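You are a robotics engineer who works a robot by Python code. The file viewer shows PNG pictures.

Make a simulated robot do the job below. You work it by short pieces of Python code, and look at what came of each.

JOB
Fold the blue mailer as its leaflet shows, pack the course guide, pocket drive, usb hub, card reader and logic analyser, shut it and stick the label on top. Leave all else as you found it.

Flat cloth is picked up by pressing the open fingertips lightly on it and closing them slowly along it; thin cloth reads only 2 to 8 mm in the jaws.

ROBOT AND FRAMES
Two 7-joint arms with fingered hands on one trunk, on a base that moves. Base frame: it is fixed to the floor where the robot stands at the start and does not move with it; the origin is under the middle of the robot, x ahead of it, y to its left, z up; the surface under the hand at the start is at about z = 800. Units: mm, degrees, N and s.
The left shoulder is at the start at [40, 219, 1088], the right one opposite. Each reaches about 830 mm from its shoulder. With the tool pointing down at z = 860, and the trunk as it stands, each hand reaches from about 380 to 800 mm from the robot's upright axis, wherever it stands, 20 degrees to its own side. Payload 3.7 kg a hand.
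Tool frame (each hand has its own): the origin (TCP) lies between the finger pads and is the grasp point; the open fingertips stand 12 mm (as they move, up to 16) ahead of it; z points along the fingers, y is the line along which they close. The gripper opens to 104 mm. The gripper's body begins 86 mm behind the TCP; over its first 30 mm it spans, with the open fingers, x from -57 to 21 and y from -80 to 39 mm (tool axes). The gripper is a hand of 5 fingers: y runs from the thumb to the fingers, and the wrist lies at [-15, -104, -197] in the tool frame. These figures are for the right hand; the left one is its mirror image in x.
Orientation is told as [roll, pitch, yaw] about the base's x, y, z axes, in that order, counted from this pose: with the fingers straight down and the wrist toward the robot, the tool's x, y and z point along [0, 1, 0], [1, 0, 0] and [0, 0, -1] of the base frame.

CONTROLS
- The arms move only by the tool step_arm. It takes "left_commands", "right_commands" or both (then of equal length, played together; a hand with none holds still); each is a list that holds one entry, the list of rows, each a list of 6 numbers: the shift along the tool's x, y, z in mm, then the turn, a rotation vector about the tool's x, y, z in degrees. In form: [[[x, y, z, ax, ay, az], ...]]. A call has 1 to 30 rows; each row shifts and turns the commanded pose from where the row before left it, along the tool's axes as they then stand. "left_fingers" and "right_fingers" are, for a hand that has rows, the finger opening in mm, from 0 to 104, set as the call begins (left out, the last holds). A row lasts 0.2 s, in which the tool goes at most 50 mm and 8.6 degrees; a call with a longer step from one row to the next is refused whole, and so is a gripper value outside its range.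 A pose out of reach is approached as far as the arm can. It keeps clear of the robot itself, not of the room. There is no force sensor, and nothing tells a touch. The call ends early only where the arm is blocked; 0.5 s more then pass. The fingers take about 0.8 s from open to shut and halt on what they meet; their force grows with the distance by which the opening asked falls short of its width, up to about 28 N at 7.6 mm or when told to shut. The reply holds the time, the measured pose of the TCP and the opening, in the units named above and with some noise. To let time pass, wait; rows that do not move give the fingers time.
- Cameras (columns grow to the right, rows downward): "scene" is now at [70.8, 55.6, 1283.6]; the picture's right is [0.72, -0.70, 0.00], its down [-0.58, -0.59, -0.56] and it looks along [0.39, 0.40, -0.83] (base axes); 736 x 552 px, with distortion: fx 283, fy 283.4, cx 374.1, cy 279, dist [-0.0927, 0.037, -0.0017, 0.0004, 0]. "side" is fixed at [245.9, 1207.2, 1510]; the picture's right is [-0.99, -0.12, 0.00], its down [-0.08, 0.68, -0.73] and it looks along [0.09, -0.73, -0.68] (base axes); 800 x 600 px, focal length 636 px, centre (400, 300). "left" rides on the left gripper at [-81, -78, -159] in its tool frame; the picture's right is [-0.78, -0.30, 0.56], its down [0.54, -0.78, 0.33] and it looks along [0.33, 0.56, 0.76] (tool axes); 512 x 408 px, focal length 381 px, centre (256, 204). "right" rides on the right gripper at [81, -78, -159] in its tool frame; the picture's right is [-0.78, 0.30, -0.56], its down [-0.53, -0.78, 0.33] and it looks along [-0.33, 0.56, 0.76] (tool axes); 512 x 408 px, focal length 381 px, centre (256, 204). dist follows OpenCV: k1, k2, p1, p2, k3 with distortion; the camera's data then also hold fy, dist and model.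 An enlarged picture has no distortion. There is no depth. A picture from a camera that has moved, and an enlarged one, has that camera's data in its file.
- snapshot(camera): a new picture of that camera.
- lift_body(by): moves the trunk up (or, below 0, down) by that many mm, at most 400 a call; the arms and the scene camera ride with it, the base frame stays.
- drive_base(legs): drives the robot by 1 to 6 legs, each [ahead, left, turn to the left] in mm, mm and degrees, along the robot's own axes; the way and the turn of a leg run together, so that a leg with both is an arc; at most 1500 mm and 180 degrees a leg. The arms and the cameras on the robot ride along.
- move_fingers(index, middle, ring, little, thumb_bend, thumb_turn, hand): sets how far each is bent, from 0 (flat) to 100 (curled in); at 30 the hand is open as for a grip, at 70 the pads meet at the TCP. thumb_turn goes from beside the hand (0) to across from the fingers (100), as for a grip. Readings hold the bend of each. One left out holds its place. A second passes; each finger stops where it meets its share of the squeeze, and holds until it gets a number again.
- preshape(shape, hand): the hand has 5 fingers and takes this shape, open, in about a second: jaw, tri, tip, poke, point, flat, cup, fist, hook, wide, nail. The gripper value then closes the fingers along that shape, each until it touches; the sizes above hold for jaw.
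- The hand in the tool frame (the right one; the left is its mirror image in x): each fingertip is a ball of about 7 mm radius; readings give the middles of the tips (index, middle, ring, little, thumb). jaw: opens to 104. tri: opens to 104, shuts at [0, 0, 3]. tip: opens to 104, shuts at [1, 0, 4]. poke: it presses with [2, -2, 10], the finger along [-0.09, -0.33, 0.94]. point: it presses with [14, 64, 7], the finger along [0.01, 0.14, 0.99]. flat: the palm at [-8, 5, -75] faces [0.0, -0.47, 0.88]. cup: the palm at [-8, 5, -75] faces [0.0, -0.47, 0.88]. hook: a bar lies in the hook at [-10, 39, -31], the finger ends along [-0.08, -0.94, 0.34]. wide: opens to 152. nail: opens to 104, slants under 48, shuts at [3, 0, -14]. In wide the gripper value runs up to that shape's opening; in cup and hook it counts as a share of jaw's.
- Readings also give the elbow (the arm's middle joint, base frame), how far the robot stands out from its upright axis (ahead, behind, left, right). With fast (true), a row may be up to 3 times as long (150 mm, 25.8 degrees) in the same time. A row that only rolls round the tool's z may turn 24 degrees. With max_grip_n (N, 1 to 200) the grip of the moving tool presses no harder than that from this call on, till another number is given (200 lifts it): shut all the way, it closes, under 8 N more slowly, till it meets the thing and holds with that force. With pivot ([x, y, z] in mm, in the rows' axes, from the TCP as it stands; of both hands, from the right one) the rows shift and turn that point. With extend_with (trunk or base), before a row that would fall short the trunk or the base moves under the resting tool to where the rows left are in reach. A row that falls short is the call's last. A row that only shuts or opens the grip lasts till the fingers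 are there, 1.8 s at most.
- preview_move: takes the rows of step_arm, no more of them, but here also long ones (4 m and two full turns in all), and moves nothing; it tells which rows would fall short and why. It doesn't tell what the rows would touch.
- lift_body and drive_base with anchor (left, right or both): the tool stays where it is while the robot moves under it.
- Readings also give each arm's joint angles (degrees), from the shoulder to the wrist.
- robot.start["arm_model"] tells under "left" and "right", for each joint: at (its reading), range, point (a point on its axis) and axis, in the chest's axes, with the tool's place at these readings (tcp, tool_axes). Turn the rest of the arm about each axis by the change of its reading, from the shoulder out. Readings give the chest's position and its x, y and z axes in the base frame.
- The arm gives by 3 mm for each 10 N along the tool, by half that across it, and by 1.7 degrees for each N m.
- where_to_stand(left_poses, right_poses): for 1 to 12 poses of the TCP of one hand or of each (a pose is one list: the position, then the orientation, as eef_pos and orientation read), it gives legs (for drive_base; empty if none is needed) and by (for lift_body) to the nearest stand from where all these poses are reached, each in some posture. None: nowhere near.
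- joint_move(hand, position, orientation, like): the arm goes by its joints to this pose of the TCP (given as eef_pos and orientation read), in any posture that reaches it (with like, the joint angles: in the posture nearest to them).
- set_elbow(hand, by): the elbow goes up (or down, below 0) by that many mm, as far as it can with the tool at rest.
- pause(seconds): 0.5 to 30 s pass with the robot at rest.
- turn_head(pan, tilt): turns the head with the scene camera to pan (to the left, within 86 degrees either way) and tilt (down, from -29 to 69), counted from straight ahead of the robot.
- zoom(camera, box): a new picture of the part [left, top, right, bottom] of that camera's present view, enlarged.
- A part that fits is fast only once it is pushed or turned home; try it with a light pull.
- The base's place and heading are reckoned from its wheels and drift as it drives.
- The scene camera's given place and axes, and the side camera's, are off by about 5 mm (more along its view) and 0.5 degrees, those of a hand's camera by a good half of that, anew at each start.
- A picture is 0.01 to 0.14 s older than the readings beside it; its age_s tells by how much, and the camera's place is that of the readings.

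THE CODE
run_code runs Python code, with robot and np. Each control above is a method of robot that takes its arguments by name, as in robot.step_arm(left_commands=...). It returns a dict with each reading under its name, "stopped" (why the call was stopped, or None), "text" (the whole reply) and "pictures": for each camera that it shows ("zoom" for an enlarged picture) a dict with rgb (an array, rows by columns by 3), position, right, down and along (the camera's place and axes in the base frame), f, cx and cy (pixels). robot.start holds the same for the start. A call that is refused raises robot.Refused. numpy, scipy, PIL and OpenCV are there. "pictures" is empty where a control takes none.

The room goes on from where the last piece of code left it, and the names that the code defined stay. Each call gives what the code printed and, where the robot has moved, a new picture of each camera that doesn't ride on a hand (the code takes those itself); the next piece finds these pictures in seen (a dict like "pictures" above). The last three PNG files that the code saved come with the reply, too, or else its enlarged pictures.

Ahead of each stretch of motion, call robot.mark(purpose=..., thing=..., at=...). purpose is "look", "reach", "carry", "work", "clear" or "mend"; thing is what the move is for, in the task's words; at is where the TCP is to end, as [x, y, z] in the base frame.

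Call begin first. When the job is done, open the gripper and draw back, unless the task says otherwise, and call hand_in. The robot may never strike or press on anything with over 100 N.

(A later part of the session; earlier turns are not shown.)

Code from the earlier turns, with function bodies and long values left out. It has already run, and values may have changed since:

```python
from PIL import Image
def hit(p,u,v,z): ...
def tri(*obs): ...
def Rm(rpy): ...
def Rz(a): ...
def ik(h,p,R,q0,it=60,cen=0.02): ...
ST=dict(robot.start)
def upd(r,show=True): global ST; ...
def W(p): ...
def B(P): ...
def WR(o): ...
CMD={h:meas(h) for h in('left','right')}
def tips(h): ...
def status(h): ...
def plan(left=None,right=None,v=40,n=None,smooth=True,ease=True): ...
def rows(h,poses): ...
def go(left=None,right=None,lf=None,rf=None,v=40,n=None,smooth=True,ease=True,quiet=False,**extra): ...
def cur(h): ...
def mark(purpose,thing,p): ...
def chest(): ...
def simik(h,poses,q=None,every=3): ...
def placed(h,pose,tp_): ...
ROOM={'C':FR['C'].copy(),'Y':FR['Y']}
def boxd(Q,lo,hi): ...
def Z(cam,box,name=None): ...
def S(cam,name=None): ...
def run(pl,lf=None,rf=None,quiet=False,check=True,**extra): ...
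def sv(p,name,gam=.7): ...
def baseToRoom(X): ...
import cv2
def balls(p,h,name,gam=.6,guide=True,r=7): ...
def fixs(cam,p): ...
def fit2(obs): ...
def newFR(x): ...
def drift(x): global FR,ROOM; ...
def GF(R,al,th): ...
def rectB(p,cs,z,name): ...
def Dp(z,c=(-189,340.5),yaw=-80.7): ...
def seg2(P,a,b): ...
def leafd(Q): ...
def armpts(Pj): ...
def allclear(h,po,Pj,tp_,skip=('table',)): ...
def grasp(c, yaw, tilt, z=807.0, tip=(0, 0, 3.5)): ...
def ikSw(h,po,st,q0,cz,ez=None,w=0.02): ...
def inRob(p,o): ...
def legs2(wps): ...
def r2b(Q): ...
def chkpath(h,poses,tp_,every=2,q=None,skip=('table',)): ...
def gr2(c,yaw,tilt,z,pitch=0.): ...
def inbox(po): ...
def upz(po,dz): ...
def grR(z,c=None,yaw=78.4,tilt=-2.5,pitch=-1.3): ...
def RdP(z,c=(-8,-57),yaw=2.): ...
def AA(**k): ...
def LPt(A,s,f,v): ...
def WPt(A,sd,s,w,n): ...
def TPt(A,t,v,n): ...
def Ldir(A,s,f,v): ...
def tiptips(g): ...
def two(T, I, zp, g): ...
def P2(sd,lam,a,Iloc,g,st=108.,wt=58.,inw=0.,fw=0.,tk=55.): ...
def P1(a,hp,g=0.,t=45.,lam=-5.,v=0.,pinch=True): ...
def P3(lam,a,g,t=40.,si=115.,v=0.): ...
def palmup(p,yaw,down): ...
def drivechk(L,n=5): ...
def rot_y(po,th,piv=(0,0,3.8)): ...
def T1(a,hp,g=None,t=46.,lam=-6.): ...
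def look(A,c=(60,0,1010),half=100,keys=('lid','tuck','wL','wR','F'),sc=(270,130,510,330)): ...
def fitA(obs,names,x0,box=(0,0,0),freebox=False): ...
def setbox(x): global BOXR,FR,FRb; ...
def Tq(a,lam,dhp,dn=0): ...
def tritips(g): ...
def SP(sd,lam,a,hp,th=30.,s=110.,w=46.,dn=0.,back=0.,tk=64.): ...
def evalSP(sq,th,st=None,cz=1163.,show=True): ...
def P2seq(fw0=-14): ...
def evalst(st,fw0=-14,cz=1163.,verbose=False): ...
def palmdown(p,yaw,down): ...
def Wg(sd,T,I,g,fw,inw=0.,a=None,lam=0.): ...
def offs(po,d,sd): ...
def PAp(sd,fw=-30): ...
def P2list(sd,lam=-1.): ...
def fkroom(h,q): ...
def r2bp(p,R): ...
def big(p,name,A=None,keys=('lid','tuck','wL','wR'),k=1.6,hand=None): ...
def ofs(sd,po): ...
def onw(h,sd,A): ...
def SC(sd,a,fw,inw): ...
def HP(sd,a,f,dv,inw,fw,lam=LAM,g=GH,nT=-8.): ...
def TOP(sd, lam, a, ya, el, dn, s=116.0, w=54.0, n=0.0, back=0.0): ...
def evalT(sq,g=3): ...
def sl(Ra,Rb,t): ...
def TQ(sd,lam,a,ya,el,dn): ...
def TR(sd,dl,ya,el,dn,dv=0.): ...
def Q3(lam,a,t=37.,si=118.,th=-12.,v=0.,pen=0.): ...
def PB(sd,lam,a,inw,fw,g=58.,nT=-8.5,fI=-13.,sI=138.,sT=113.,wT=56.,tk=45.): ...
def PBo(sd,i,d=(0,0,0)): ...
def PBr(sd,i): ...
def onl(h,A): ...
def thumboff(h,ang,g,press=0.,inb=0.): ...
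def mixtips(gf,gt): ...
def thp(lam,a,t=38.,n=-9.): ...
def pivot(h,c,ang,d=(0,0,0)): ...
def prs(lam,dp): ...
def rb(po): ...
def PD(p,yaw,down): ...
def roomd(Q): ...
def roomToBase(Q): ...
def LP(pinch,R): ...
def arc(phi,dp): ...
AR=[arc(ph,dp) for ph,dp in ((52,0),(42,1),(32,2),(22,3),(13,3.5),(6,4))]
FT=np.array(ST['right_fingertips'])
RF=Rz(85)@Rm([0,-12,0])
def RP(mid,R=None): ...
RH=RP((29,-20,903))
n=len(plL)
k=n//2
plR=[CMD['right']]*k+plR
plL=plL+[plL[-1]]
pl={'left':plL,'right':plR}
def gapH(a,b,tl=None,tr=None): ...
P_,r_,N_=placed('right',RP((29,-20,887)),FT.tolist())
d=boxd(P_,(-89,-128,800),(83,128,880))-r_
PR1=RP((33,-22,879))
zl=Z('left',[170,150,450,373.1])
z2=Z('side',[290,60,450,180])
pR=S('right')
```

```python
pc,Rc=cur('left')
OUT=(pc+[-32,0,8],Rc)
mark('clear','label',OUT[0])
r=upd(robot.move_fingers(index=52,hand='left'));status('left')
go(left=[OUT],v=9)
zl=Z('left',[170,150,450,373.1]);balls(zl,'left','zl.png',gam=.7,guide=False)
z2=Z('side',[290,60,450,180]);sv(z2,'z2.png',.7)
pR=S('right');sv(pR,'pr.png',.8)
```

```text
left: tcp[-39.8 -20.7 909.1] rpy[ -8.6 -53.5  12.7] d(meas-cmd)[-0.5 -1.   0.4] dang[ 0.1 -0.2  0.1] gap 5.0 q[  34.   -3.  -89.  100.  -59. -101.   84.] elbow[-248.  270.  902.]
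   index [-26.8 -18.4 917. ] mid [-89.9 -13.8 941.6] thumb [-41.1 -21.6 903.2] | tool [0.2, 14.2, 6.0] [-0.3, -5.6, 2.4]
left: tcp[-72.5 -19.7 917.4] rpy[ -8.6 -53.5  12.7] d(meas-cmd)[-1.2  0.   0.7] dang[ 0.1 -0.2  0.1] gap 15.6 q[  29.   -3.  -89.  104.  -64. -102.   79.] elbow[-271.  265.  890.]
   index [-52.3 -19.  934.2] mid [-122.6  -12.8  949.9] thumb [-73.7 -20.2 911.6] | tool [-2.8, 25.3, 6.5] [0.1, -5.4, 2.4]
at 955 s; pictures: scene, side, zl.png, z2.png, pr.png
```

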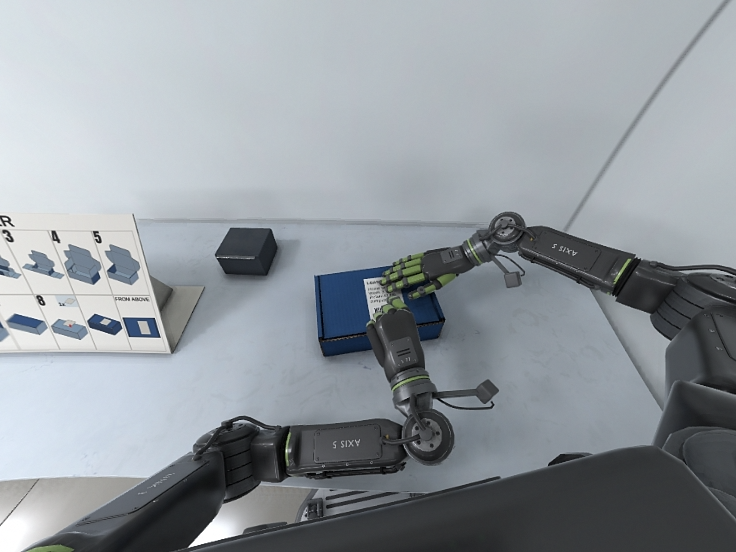

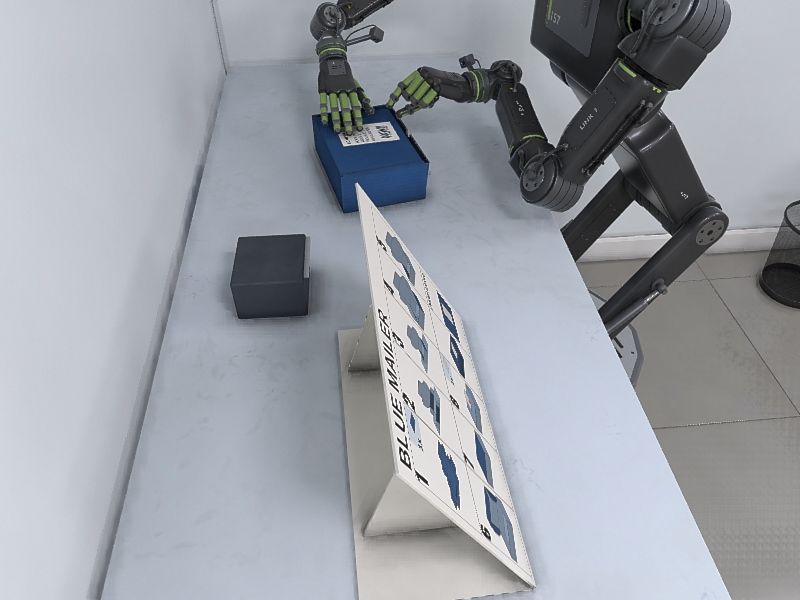

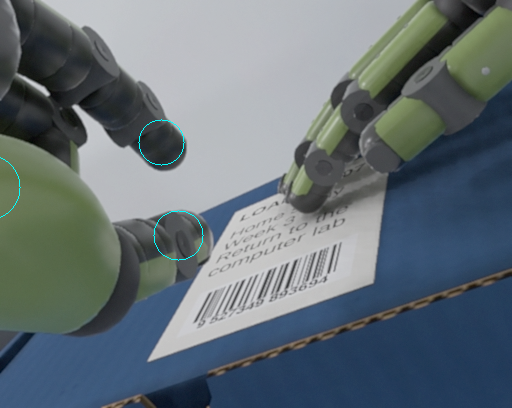

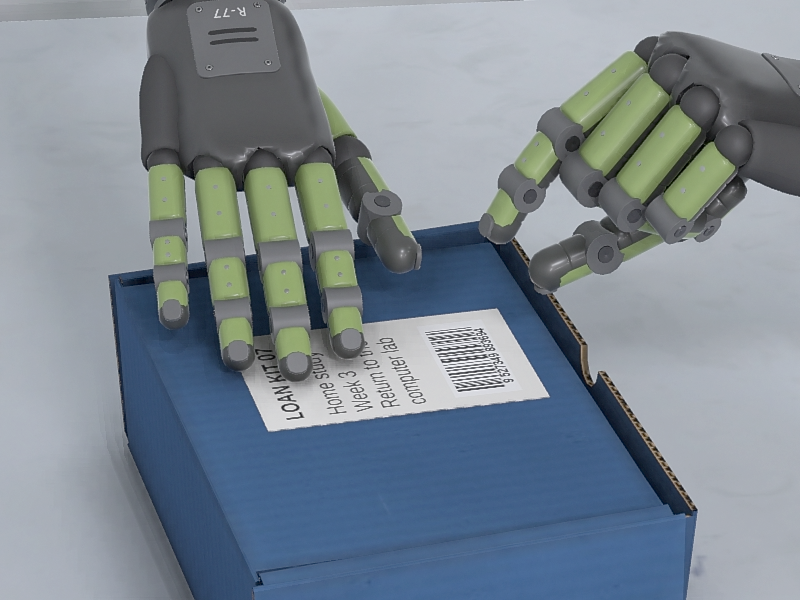

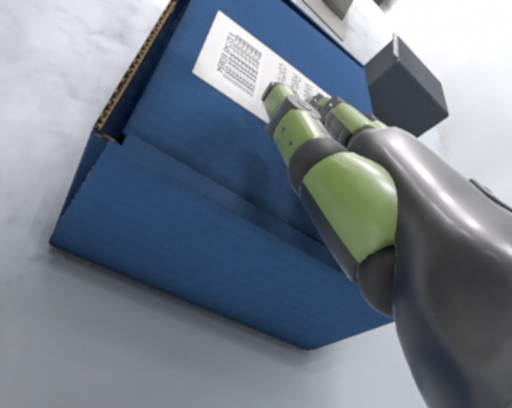

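```python
for uv in ((268,432),(550,397),(497,308)): print(B(hit(z2,*uv,880.5)))
for o in ([(zl,148,361),(z2,550,397)],[(zl,374,283),(z2,497,308)],[(pR,219,11),(z2,550,397)],[(pR,193,72),(z2,497,308)]):
    X,e=tri(*o);print(B(X),e)
print(np.round(rows('left',[CMD['left']]),2))
pc,Rc=cur('left')
LC1=(pc+[-25,25,45],Rc);LC2=PD((-120,120,1030),-15,45)
plL=plan(left=[LC1,LC2],v=36)['left'];print(len(plL))
print(robot.preview_move(left_commands=[rows('left',plL)])['text'][:100])
c_,Rc_=chest();q=np.array(ST['left_joint angles'],float)
for p,R in plL:
    q,e,mg,Pj=ik('left',Rc_.T@(p-c_),Rc_.T@R,q,it=5);Pr=baseToRoom(c_+Pj@Rc_.T)
    cl=allclear('left',(baseToRoom(p)[0],Rz(-ROOM['Y'])@R),Pr,tiptips(60),())
    print(np.round(B(p)),np.round(q).astype(int).tolist(),np.round(Pr[3]),{k:round(v) for k,v in sorted(cl.items(),key=lambda t:t[1])[:3]})
```

```text
[ 50.   19.3 880.5]
[-62.5  24.6 880.5]
[-62.7 -51.9 880.5]
[-64.5  16.9 876.3] [0.3, 0.3]
[-64.7 -59.3 876.5] [0.0, 0.0]
[-64.1  18.4 876.9] [0.2, 0.2]
[-64.3 -58.1 877.1] [0.2, 0.2]
[[0. 0. 0. 0. 0. 0.]]
8
left hand would fall short: row 3, 4, 5, 6, 7, 8 (row 3: the arm would meet the robot's body; short 
[-77. -15. 927.] [29, -3, -89, 107, -65, -103, 77] [-284.  185.  888.] {'hand-box': 8, 'arm-table': 20, 'hand-table': 88}
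[-89.  -5. 947.] [29, -2, -89, 112, -65, -105, 73] [-283.  188.  889.] {'arm-table': 21, 'hand-box': 31, 'hand-table': 108}
[-101.   13.  971.] [30, 0, -89, 121, -65, -107, 67] [-281.  202.  890.] {'arm-table': 22, 'hand-box': 58, 'hand-table': 132}
[-111.   35.  991.] [31, 5, -88, 132, -60, -106, 61] [-279.  228.  894.] {'arm-table': 26, 'hand-box': 82, 'hand-table': 153}
[-117.   62. 1009.] [33, 10, -85, 142, -53, -105, 56] [-279.  258.  900.] {'arm-table': 32, 'hand-box': 102, 'hand-table': 172}
[-120.   90. 1023.] [34, 17, -81, 143, -44, -104, 53] [-283.  296.  912.] {'arm-table': 44, 'hand-box': 117, 'hand-table': 187}
[-120.  111. 1032.] [35, 25, -76, 143, -36, -101, 53] [-294.  334.  925.] {'arm-table': 57, 'hand-box': 125, 'arm-leaflet': 190}
[-120.  120. 1035.] [35, 29, -74, 143, -32, -100, 54] [-302.  354.  933.] {'arm-table': 65, 'hand-box': 128, 'arm-leaflet': 195}
at 955 s; pictures: scene, side
```

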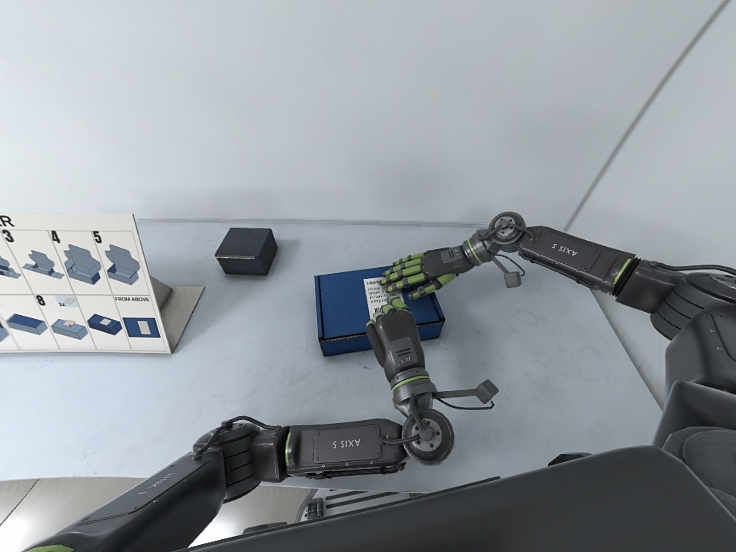

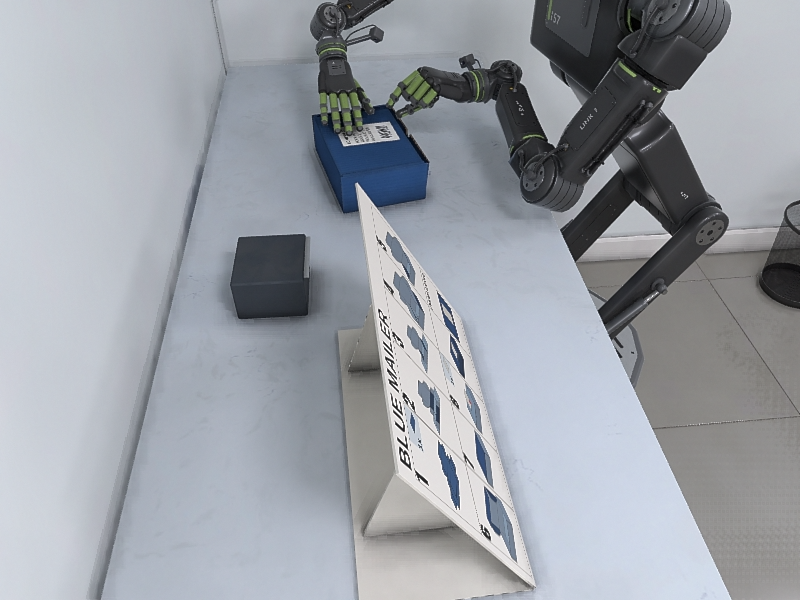

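```python
LC1=(pc+[0,18,42],Rc);LC2=PD((-70,190,1010),-15,45)
plL=plan(left=[LC1,LC2],v=40)['left'];print(len(plL))
print(robot.preview_move(left_commands=[rows('left',plL)])['text'][:300])
c_,Rc_=chest();q=np.array(ST['left_joint angles'],float)
for p,R in plL:
    q,e,mg,Pj=ik('left',Rc_.T@(p-c_),Rc_.T@R,q,it=5);Pr=baseToRoom(c_+Pj@Rc_.T)
    cl=allclear('left',(baseToRoom(p)[0],Rz(-ROOM['Y'])@R),Pr,ST['left_fingertips'],())
    print(np.round(B(p)),np.round(q).astype(int).tolist(),np.round(Pr[3]),{k:round(v) for k,v in sorted(cl.items(),key=lambda t:t[1])[:3]},gapH((p,R),CMD['right']))
```

```text
9
left hand would fall short: row 6, 7, 8, 9 (row 6: joint 4 at its end (1 is at the shoulder); short by 19.0 mm and 2.0 degrees; the last pose is in reach with the trunk moved by -250.0 mm; with extend_with the robot looks for a place from which the rows are in reach)
left fingertips at the last pose
[-71. -16. 930.] [29, -3, -88, 107, -64, -102, 77] [-281.  185.  890.] {'arm-table': 22, 'hand-box': 27, 'hand-table': 109} (65, np.str_('thumbtip'), np.str_('thumbtip'))
[-71.  -5. 955.] [31, -2, -87, 112, -63, -104, 73] [-274.  190.  894.] {'arm-table': 26, 'hand-box': 52, 'hand-table': 134} (84, np.str_('thumbtip'), np.str_('thumbtip'))
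[-71.  22. 977.] [33, 4, -85, 123, -58, -102, 67] [-271.  224.  898.] {'arm-table': 30, 'hand-box': 74, 'arm-box': 149} (116, np.str_('thumbtip'), np.str_('index'))
[-71.  54. 992.] [34, 11, -82, 133, -51, -100, 63] [-273.  263.  906.] {'arm-table': 38, 'hand-box': 90, 'arm-box': 169} (143, np.str_('thumbtip'), np.str_('index'))
[ -71.   87. 1003.] [35, 19, -78, 141, -44, -97, 62] [-281.  306.  917.] {'arm-table': 49, 'hand-box': 101, 'hand-table': 183} (170, np.str_('thumbtip'), np.str_('indextip'))
[ -71.  121. 1010.] [36, 29, -74, 143, -35, -93, 62] [-298.  355.  936.] {'arm-table': 68, 'hand-box': 109, 'hand-table': 191} (197, np.str_('thumbtip'), np.str_('indextip'))
[ -71.  155. 1013.] [36, 41, -69, 143, -27, -86, 66] [-331.  410.  968.] {'arm-table': 101, 'hand-box': 117, 'arm-box': 190} (225, np.str_('thumbtip'), np.str_('indextip'))
[ -70.  180. 1014.] [35, 52, -66, 143, -21, -79, 70] [-363.  447. 1000.] {'hand-box': 127, 'arm-table': 139, 'hand-table': 196} (245, np.str_('thumbtip'), np.str_('indextip'))
[ -70.  190. 1015.] [35, 57, -64, 143, -20, -75, 72] [-379.  460. 1017.] {'hand-box': 132, 'arm-table': 159, 'hand-table': 196} (254, np.str_('thumbtip'), np.str_('indextip'))
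at 955 s; pictures: scene, side
```

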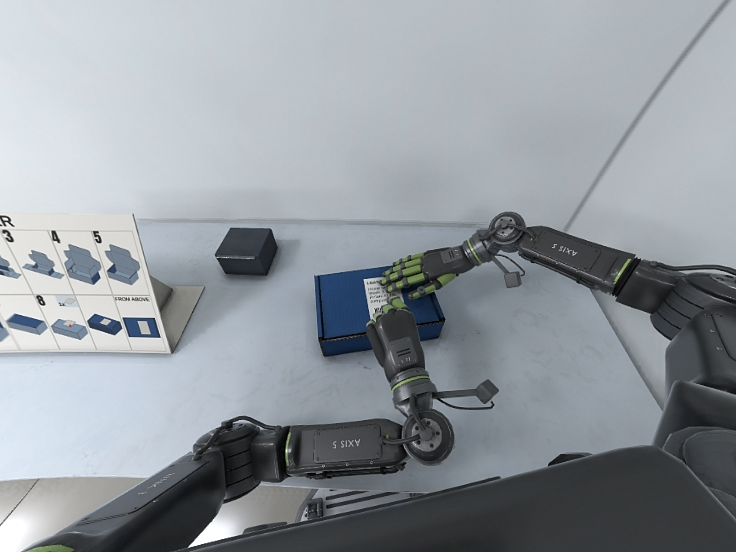

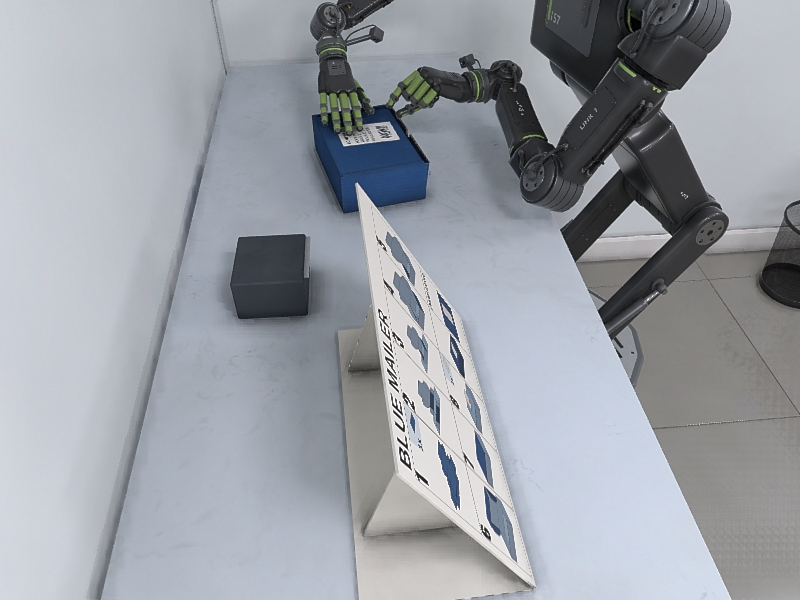

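```python
LC2=PD((-30,200,975),-28,35);LC1=(pc+[2,20,38],Rc)
plL=plan(left=[LC1,LC2],v=38)['left'];print(len(plL))
seq=[(33,-22,876),(33,-22,876),(33,-22,886),(28,-22,897),(8,-22,901),(-16,-22,900),(-31,-22,895),(-34,-22,886),(-34,-22,878),(-34,-22,872),(-34,-22,872)]
plR=[(W(RP(s)[0]),WR(RF)) for s in seq]
while len(plL)<len(plR): plL.append(plL[-1])
pl={'left':plL,'right':plR}
print(robot.preview_move(**{h+'_commands':[rows(h,ps)] for h,ps in pl.items()})['text'][:300])
c_,Rc_=chest();q=np.array(ST['left_joint angles'],float)
for (p,R),b in zip(plL,plR):
    q,e,mg,Pj=ik('left',Rc_.T@(p-c_),Rc_.T@R,q,it=5);Pr=baseToRoom(c_+Pj@Rc_.T)
    cl=allclear('left',(baseToRoom(p)[0],Rz(-ROOM['Y'])@R),Pr,ST['left_fingertips'],())
    print(np.round(B(p)),np.round(q).astype(int).tolist(),np.round(Pr[3]),{k:round(v) for k,v in sorted(cl.items(),key=lambda t:t[1])[:3]},gapH((p,R),b)[0])
print('right tips at near press',np.round(RP(seq[-1])[0]+FT@RF.T))
simik('right',plR,every=5)
```

```text
9
every row is in reach
left fingertips at the last pose, as now bent (base frame): [[366.0, 239.0, 997.0], [299.0, 257.0, 1012.0], [294.0, 274.0, 1013.0], [290.0, 285.0, 1016.0], [347.0, 244.0, 974.0]]
right fingertips at the last pose, as now bent (base frame): [[413.0, 21.0, 877.0], [432.0, 39.0, 8
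[-71. -15. 930.] [29, -3, -88, 107, -64, -102, 77] [-281.  186.  890.] {'arm-table': 22, 'hand-box': 27, 'hand-table': 109} 67
[-69.   0. 955.] [31, -1, -87, 113, -63, -103, 73] [-275.  195.  894.] {'arm-table': 26, 'hand-box': 51, 'hand-table': 133} 88
[-66.  26. 964.] [33, 8, -86, 122, -58, -98, 72] [-276.  246.  900.] {'arm-table': 32, 'hand-box': 60, 'hand-table': 141} 103
[-60.  58. 971.] [35, 19, -85, 131, -53, -91, 74] [-283.  306.  916.] {'arm-table': 48, 'hand-box': 67, 'hand-table': 146} 114
[-53.  94. 975.] [38, 32, -84, 137, -48, -82, 78] [-301.  369.  945.] {'hand-box': 71, 'arm-table': 77, 'hand-table': 150} 132
[-46. 129. 978.] [40, 45, -83, 140, -44, -70, 85] [-330.  424.  985.] {'hand-box': 74, 'arm-table': 118, 'hand-table': 152} 155
[-39. 165. 979.] [42, 57, -82, 140, -45, -57, 94] [-367.  464. 1029.] {'hand-box': 86, 'hand-table': 154, 'arm-table': 158} 188
[-33. 190. 979.] [43, 65, -80, 139, -48, -48, 102] [-393.  481. 1056.] {'hand-box': 101, 'hand-table': 154, 'arm-table': 159} 214
[-31. 201. 979.] [43, 68, -80, 138, -50, -44, 106] [-404.  486. 1067.] {'hand-box': 109, 'hand-table': 154, 'arm-table': 159} 227
[-31. 201. 979.] [43, 68, -80, 138, -50, -44, 106] [-404.  486. 1067.] {'hand-box': 109, 'hand-table': 154, 'arm-table': 159} 229
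[-31. 201. 979.] [43, 68, -80, 138, -50, -44, 106] [-404.  486. 1067.] {'hand-box': 109, 'hand-table': 154, 'arm-table': 159} 229
right tips at near press [[-58. -31. 876.]
 [-34. -22. 872.]
 [-13. -33. 875.]
 [  6. -58. 882.]
 [-92. -73. 889.]]
0 tcp [  13. -120.  835.] err 0 m 58 [ 60.  56. -76.  86. -58.  56. 106.] elb [-240. -393. 1071.] wr [  16. -264. 1006.]
5 tcp [ -36. -120.  859.] err 0 m 43 [ 60.  65. -76. 101. -59.  52. 111.] elb [-275. -420. 1090.] wr [ -33. -264. 1030.]
10 tcp [ -54. -120.  831.] err 0 m 42 [ 54.  66. -75. 102. -61.  49. 109.] elb [-286. -422. 1081.] wr [ -51. -264. 1002.]
at 955 s; pictures: scene, side
```

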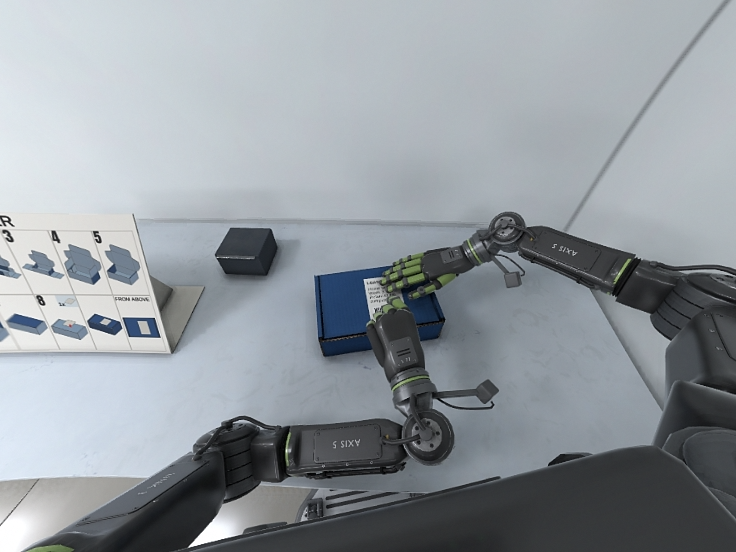

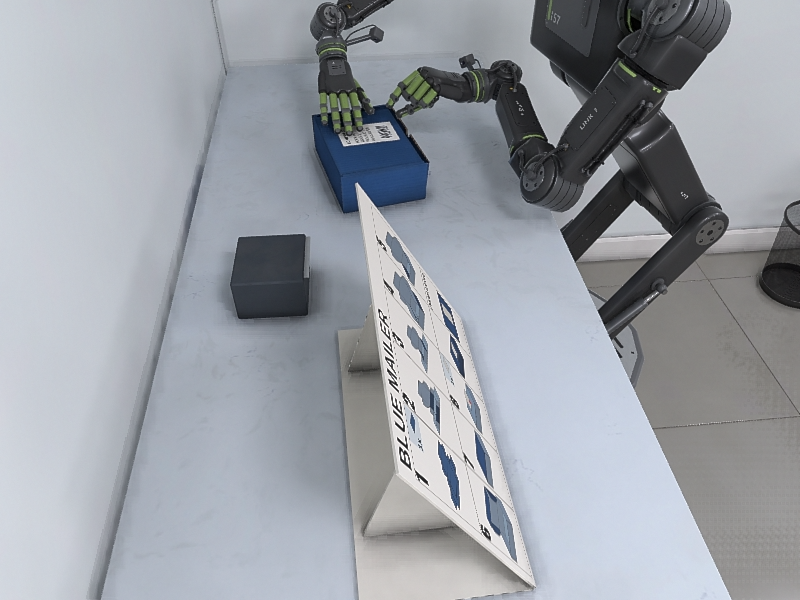

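```python
RF2=Rz(85)@Rm([0,-9,0])
seq=[(33,-22,876),(33,-22,876),(33,-22,886),(28,-22,897),(8,-22,901),(-16,-21,900),(-30,-20,895),(-33,-20,886),(-33,-20,878),(-33,-20,873),(-33,-20,873)]
tt=[0,0,0,.2,.5,.8,1,1,1,1,1]
plR=[]
for s,t in zip(seq,tt):
    p,R=RP(s,sl(RF,RF2,t));plR.append((W(p),WR(R)))
mark('work','label',B(plR[-1][0]))
run({'left':plL,'right':plR})
print(tips('right'))
z2=Z('side',[290,60,450,180]);sv(z2,'z2.png',.7)
zs=Z('scene',[295,245,465,372.5]);sv(zs,'zs.png',.6)
pR=S('right');sv(pR,'pr.png',.8)
```

```text
left: tcp[-33.9 200.1 980.6] rpy[  0.1 -54.8 -27.9] d(meas-cmd)[-2.9 -0.4  1.1] dang[0.1 0.1 0.2] gap 21.3 q[ 37.  66. -74. 139. -47. -43. 102.] elbow[-338.  585. 1054.]
   index [ -18.5  184.7 1002.2] mid [ -73.7  231.1 1013.2] thumb [-34.9 200.7 974.8] | tool [-6.4, 29.7, 4.6] [0.1, -5.4, 2.4]
right: tcp[ -56.1 -120.1  841.8] rpy[-0.3 -9.8 85. ] d(meas-cmd)[-3.   0.3  4.2] dang[ 0.8 -0.4 -0. ] gap 0.0 q[ 58.  67. -78. 104. -63.  49. 113.] elbow[-287. -416. 1093.]
   index [-59.  -27.8 882.4] mid [-37.1 -16.6 882.4] thumb [-92.  -69.4 897. ] | tool [10.8, 97.2, -24.5] [40.0, 56.0, -46.6]
[[-59.  -27.8 882.4]
 [-37.1 -16.6 882.4]
 [-16.1 -30.  882.8]
 [  3.7 -56.  890.5]
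 [-92.  -69.4 897. ]]
at 958 s; pictures: scene, side, z2.png, zs.png, pr.png
```

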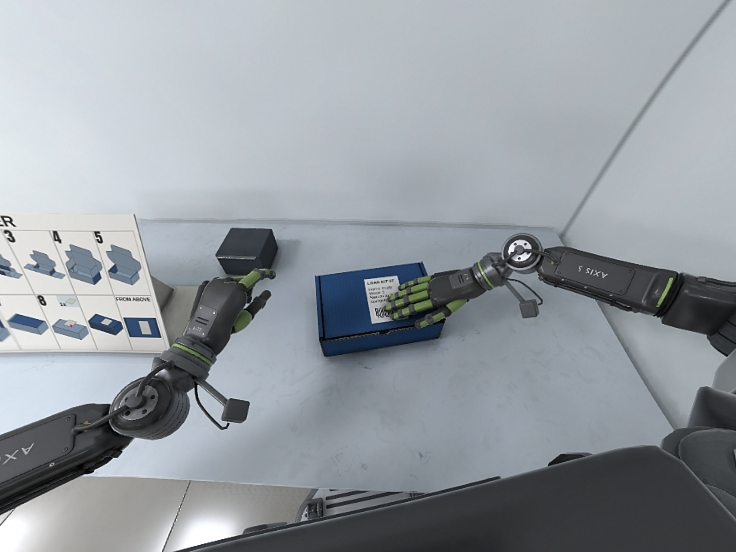

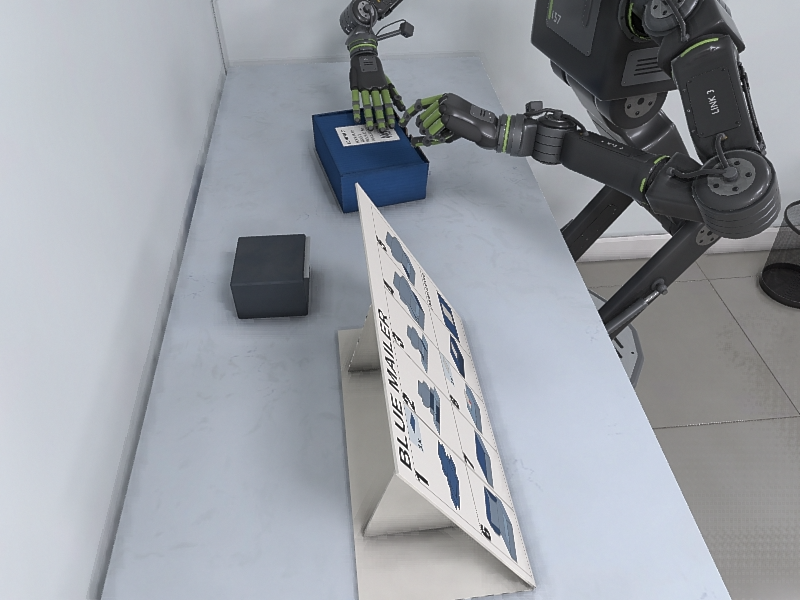

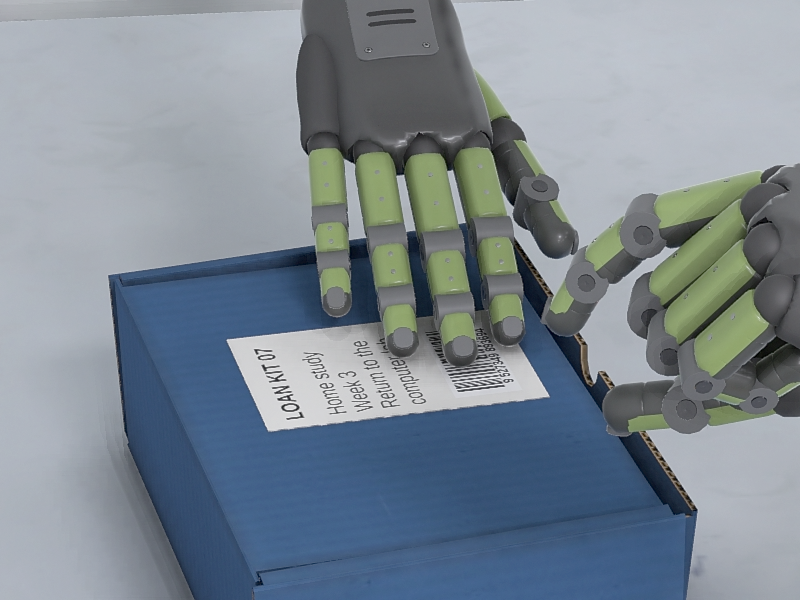

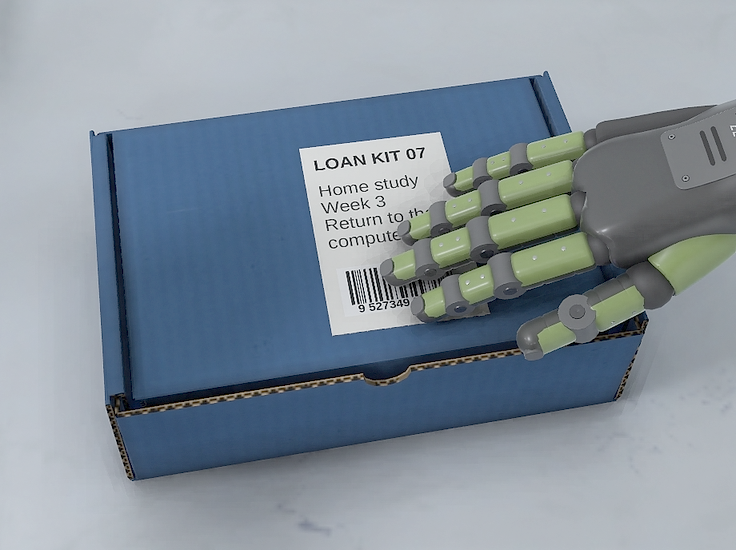

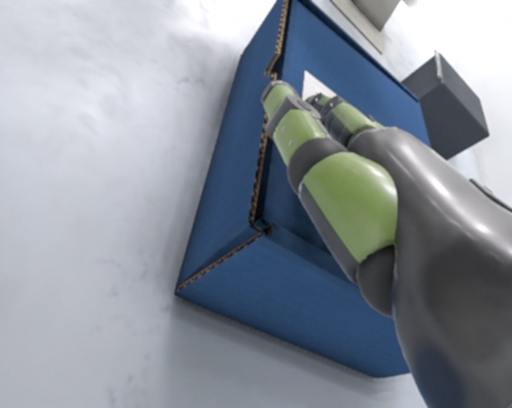

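```python
seq=[(-33,-20,878),(-30,-20,878),(-26,-20,878.3),(-22,-20,878.5)]
plR=[(W(RP(s,RF2)[0]),WR(RF2)) for s in seq]
mark('work','label',B(plR[-1][0]))
run({'right':plR})
print(tips('right'))
z2b=Z('side',[290,60,450,180]);sv(z2b,'z2.png',.7)
zsb=Z('scene',[295,245,465,372.5]);sv(zsb,'zs.png',.6)
```

```text
right: tcp[ -44.9 -117.5  847.6] rpy[-0.2 -9.5 85.4] d(meas-cmd)[-2.9  2.9  4.5] dang[ 0.5 -0.2  0.4] gap 95.9 q[ 59.  65. -77. 102. -63.  51. 113.] elbow[-279. -416. 1092.]
   index [-49.1 -26.4 887.3] mid [-28.1 -18.3 883.8] thumb [-81.1 -66.8 902.7] | tool [11.4, 95.7, -24.3] [40.0, 56.0, -46.6]
[[-49.1 -26.4 887.3]
 [-28.1 -18.3 883.8]
 [ -4.2 -28.1 887.6]
 [ 14.4 -52.7 895.9]
 [-81.1 -66.8 902.7]]
at 959 s; pictures: scene, side, z2.png, zs.png
```

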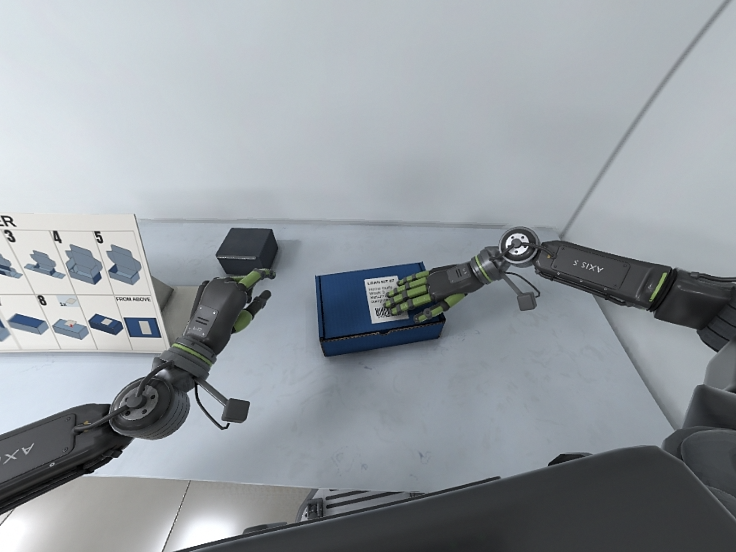

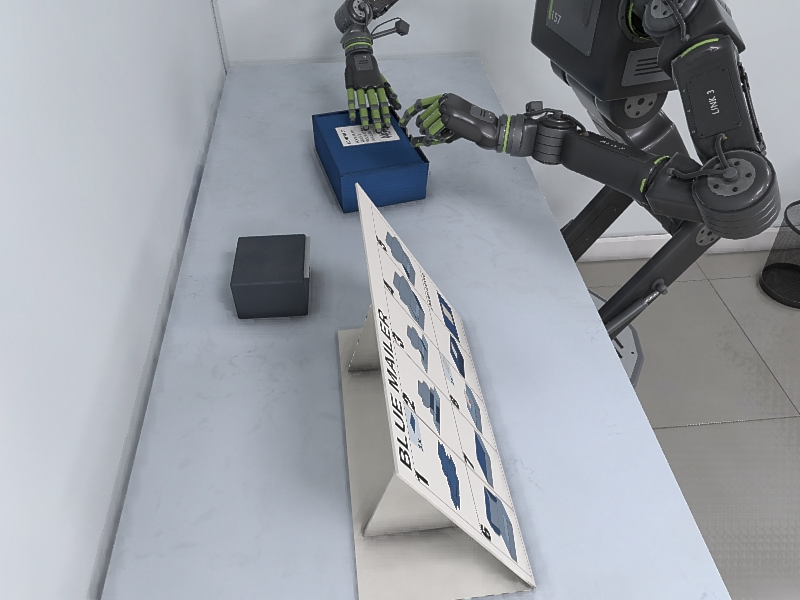

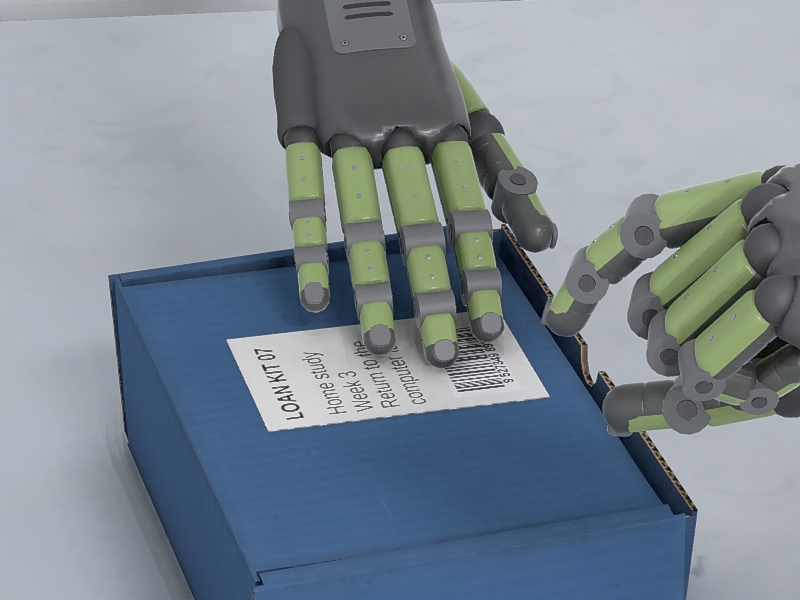

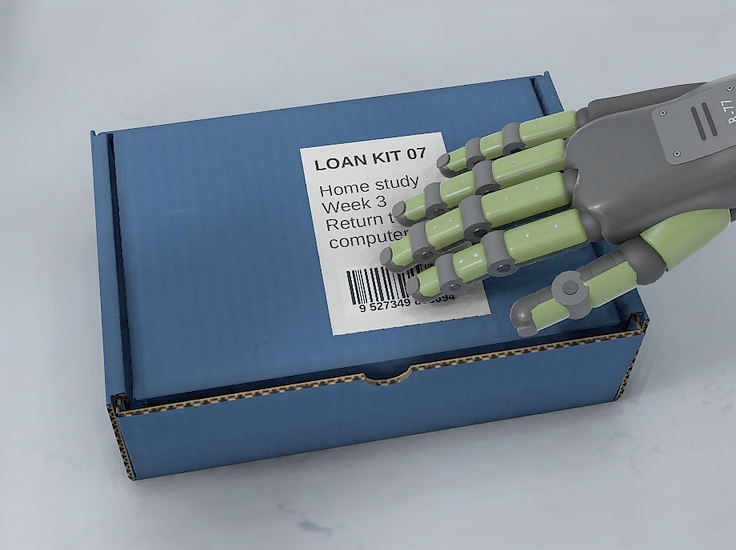

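```python
seq=[(-14,-20,878.7),(0,-20,879.1),(14,-20,879.5),(28,-20,879.9),(40,-20,880.3),(46,-20,882)]
plR=[(W(RP(s,RF2)[0]),WR(RF2)) for s in seq]
mark('work','label',B(plR[-1][0]))
sav=CMD['right'];CMD['right']=plR[-1]
END=RP((10,-170,1010),Rz(70)@Rm([0,-22,0]))
pl2=plan(right=[RP((46,-28,915),RF2),END],v=38)['right'];CMD['right']=sav
print(robot.preview_move(right_commands=[rows('right',plR+pl2)])['text'][:200])
c_,Rc_=chest();q=np.array(ST['right_joint angles'],float);el=[]
for p,R in plR+pl2:
    q,e,mg,Pj=ik('right',Rc_.T@(p-c_),Rc_.T@R,q,it=5);el.append(baseToRoom(c_+Pj@Rc_.T)[3])
print(np.round(el),np.round(q))
```

```text
every row is in reach
right fingertips at the last pose, as now bent (base frame): [[509.0, -93.0, 1013.0], [529.0, -82.0, 1012.0], [553.0, -89.0, 1014.0], [576.0, -112.0, 1017.0], [483.0, -140.0, 101
[[-157. -481. 1087.]
 [-149. -473. 1084.]
 [-141. -465. 1082.]
 [-133. -457. 1079.]
 [-126. -449. 1078.]
 [-122. -445. 1077.]
 [-123. -448. 1084.]
 [-131. -460. 1095.]
 [-156. -486. 1106.]
 [-185. -508. 1118.]
 [-214. -526. 1130.]
 [-234. -535. 1140.]
 [-241. -539. 1144.]] [ 57.  85. -67.  95. -35.  59.  99.]
at 959 s; pictures: scene, side
```

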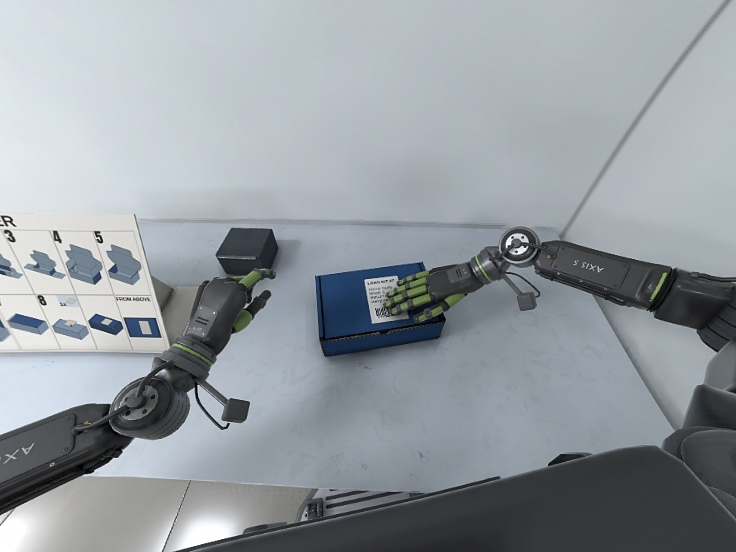

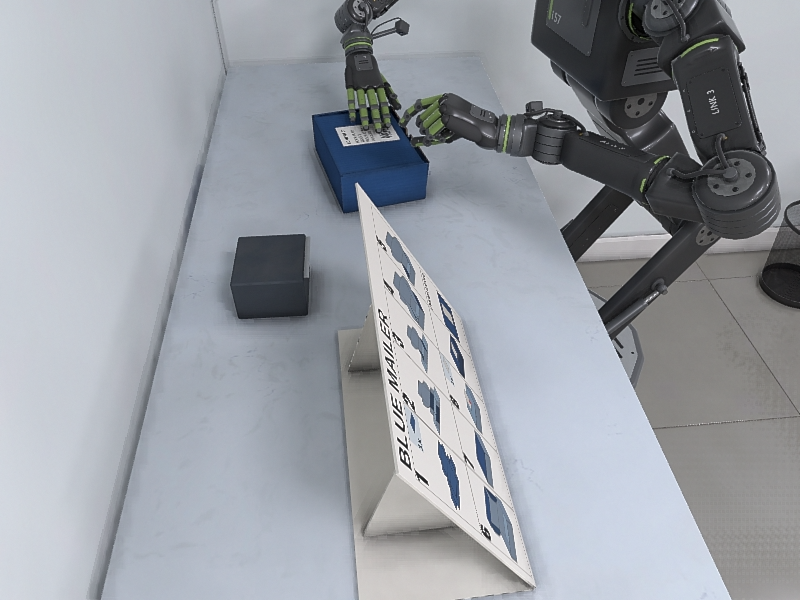

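```python
mark('work','label',B(plR[-1][0]))
run({'right':plR},quiet=True)
mark('clear','label',END[0])
run({'right':pl2,'left':[CMD['left']]*len(pl2)},lf=104,rf=104)
z2=Z('side',[290,85,450,205]);sv(z2,'z2.png',.7)
zs=Z('scene',[295,245,465,372.5]);sv(zs,'zs.png',.6)
pR=S('right');sv(pR,'pr.png',.8)
```

```text
right: tcp[ -33.2 -253.1  955.4] rpy[ -0.2 -21.9  70. ] d(meas-cmd)[-1.5 -1.3  2.8] dang[-0.2 -0.1 -0.1] gap 95.9 q[ 56.  85. -66.  95. -34.  59.  98.] elbow[-367. -449. 1147.]
   index [ -16.7 -174.3 1013.6] mid [   8.2 -171.5 1013. ] thumb [ -59.1 -206.9 1019.4] | tool [11.4, 95.7, -24.3] [40.0, 56.0, -46.6]
left: tcp[-33.5 199.8 980.6] rpy[  0.2 -54.8 -27.9] d(meas-cmd)[-2.5 -0.7  1.1] dang[0.2 0.1 0.3] gap 98.6 q[ 37.  66. -74. 139. -47. -43. 101.] elbow[-337.  583. 1056.]
   index [  -2.   183.3 1026.4] mid [ -65.3  227.4 1004.6] thumb [-63.3 215.6 931.2] | tool [0.1, 57.9, 2.7] [0.0, -59.8, 0.9]
at 963 s; pictures: scene, side, z2.png, zs.png, pr.png
```

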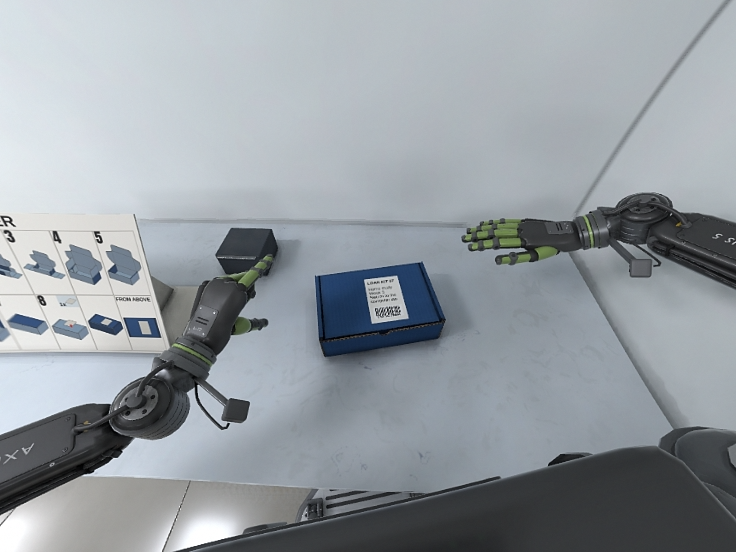

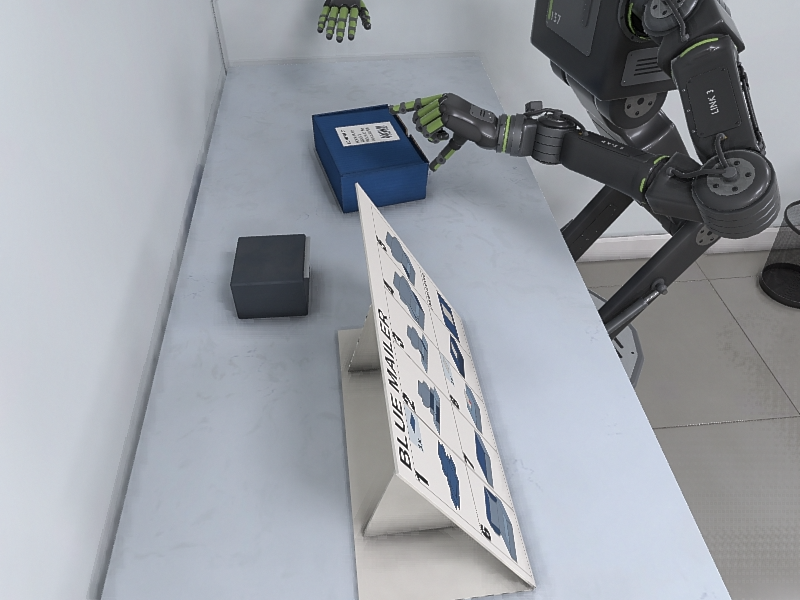

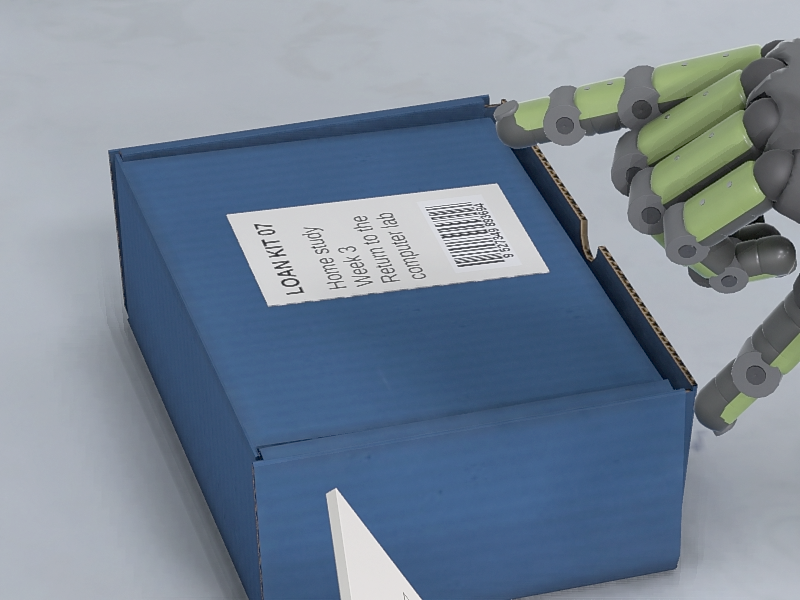

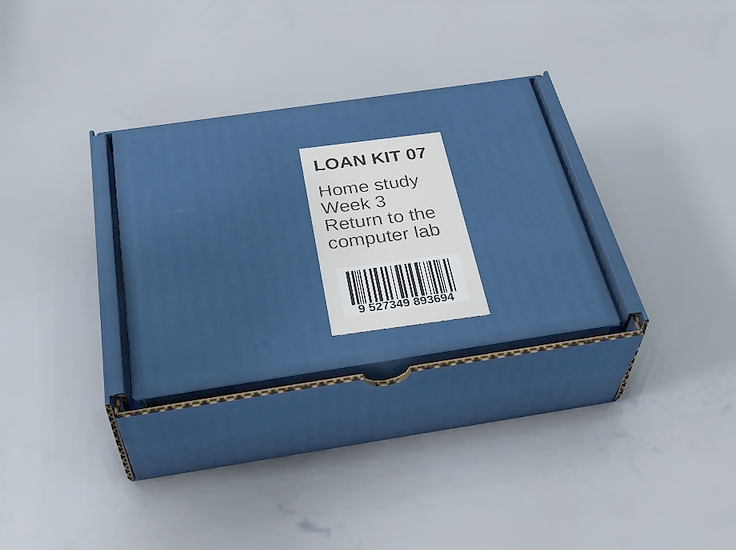

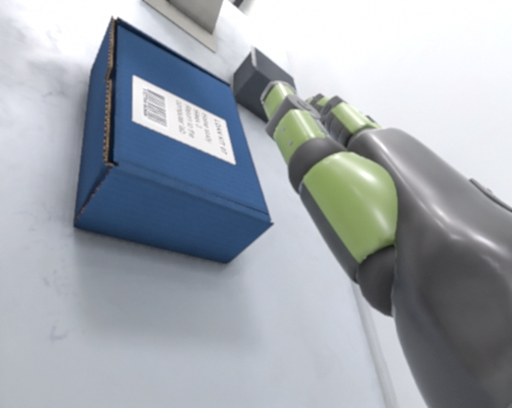

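```python
a=np.asarray(robot.start['pictures']['side']['rgb']);pn=S('side');b=np.asarray(pn['rgb'])
Image.fromarray(np.hstack([a,b])).save('cmp.png')
lid=np.float32([(113,131),(529,77),(621,324),(134,399)]);dst=np.float32([(81,115),(81,-115),(-81,-115),(-81,115)])
H=cv2.getPerspectiveTransform(lid,dst);L_=cv2.perspectiveTransform(np.float32([[(299,149),(440,132),(490,314),(332,336)]]),H)[0]
print(L_,L_.mean(0),np.degrees(np.arctan2(*(L_[0]-L_[3])[[1,0]])))
```

```text
[[ 51.6  18.9]
 [ 50.3 -57.3]
 [-64.9 -55.2]
 [-63.9  21. ]] [ -6.8 -18.2] -1.0690311
at 963 s; pictures: cmp.png
```

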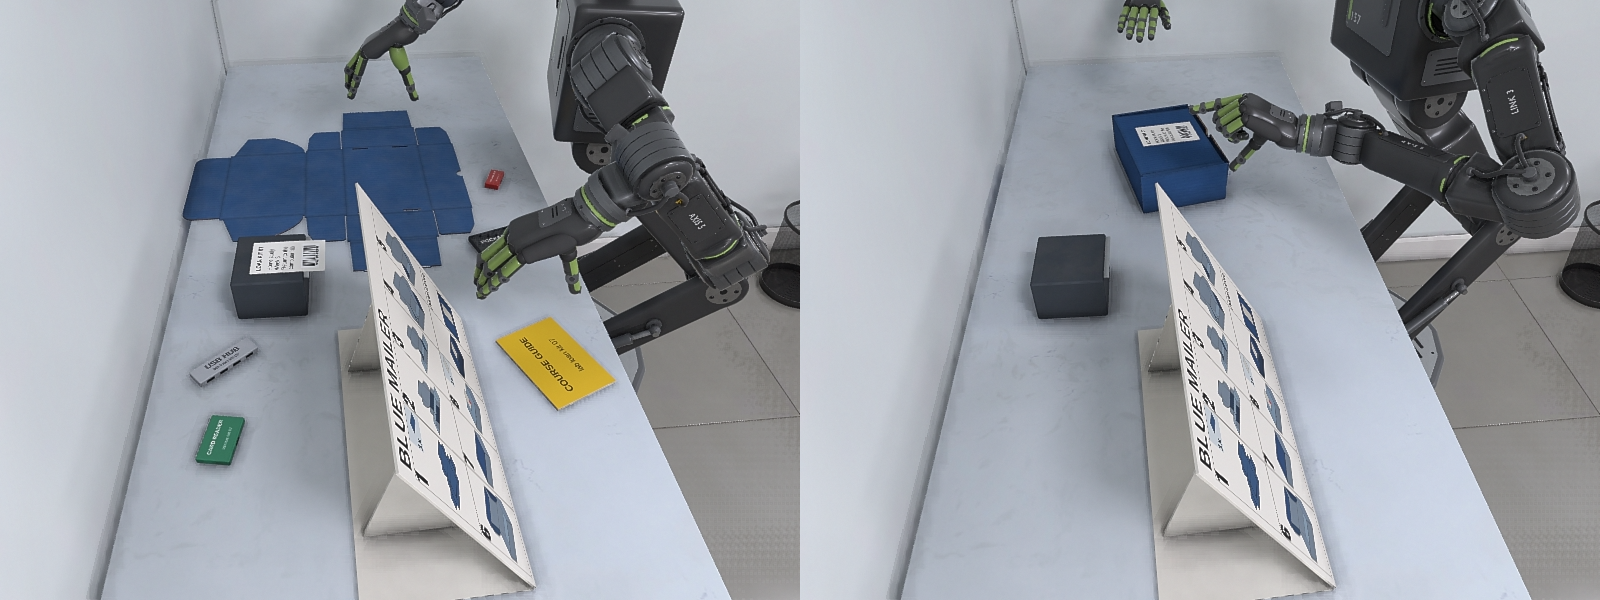

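Request:
hand_in()

```text
Handed in.
```

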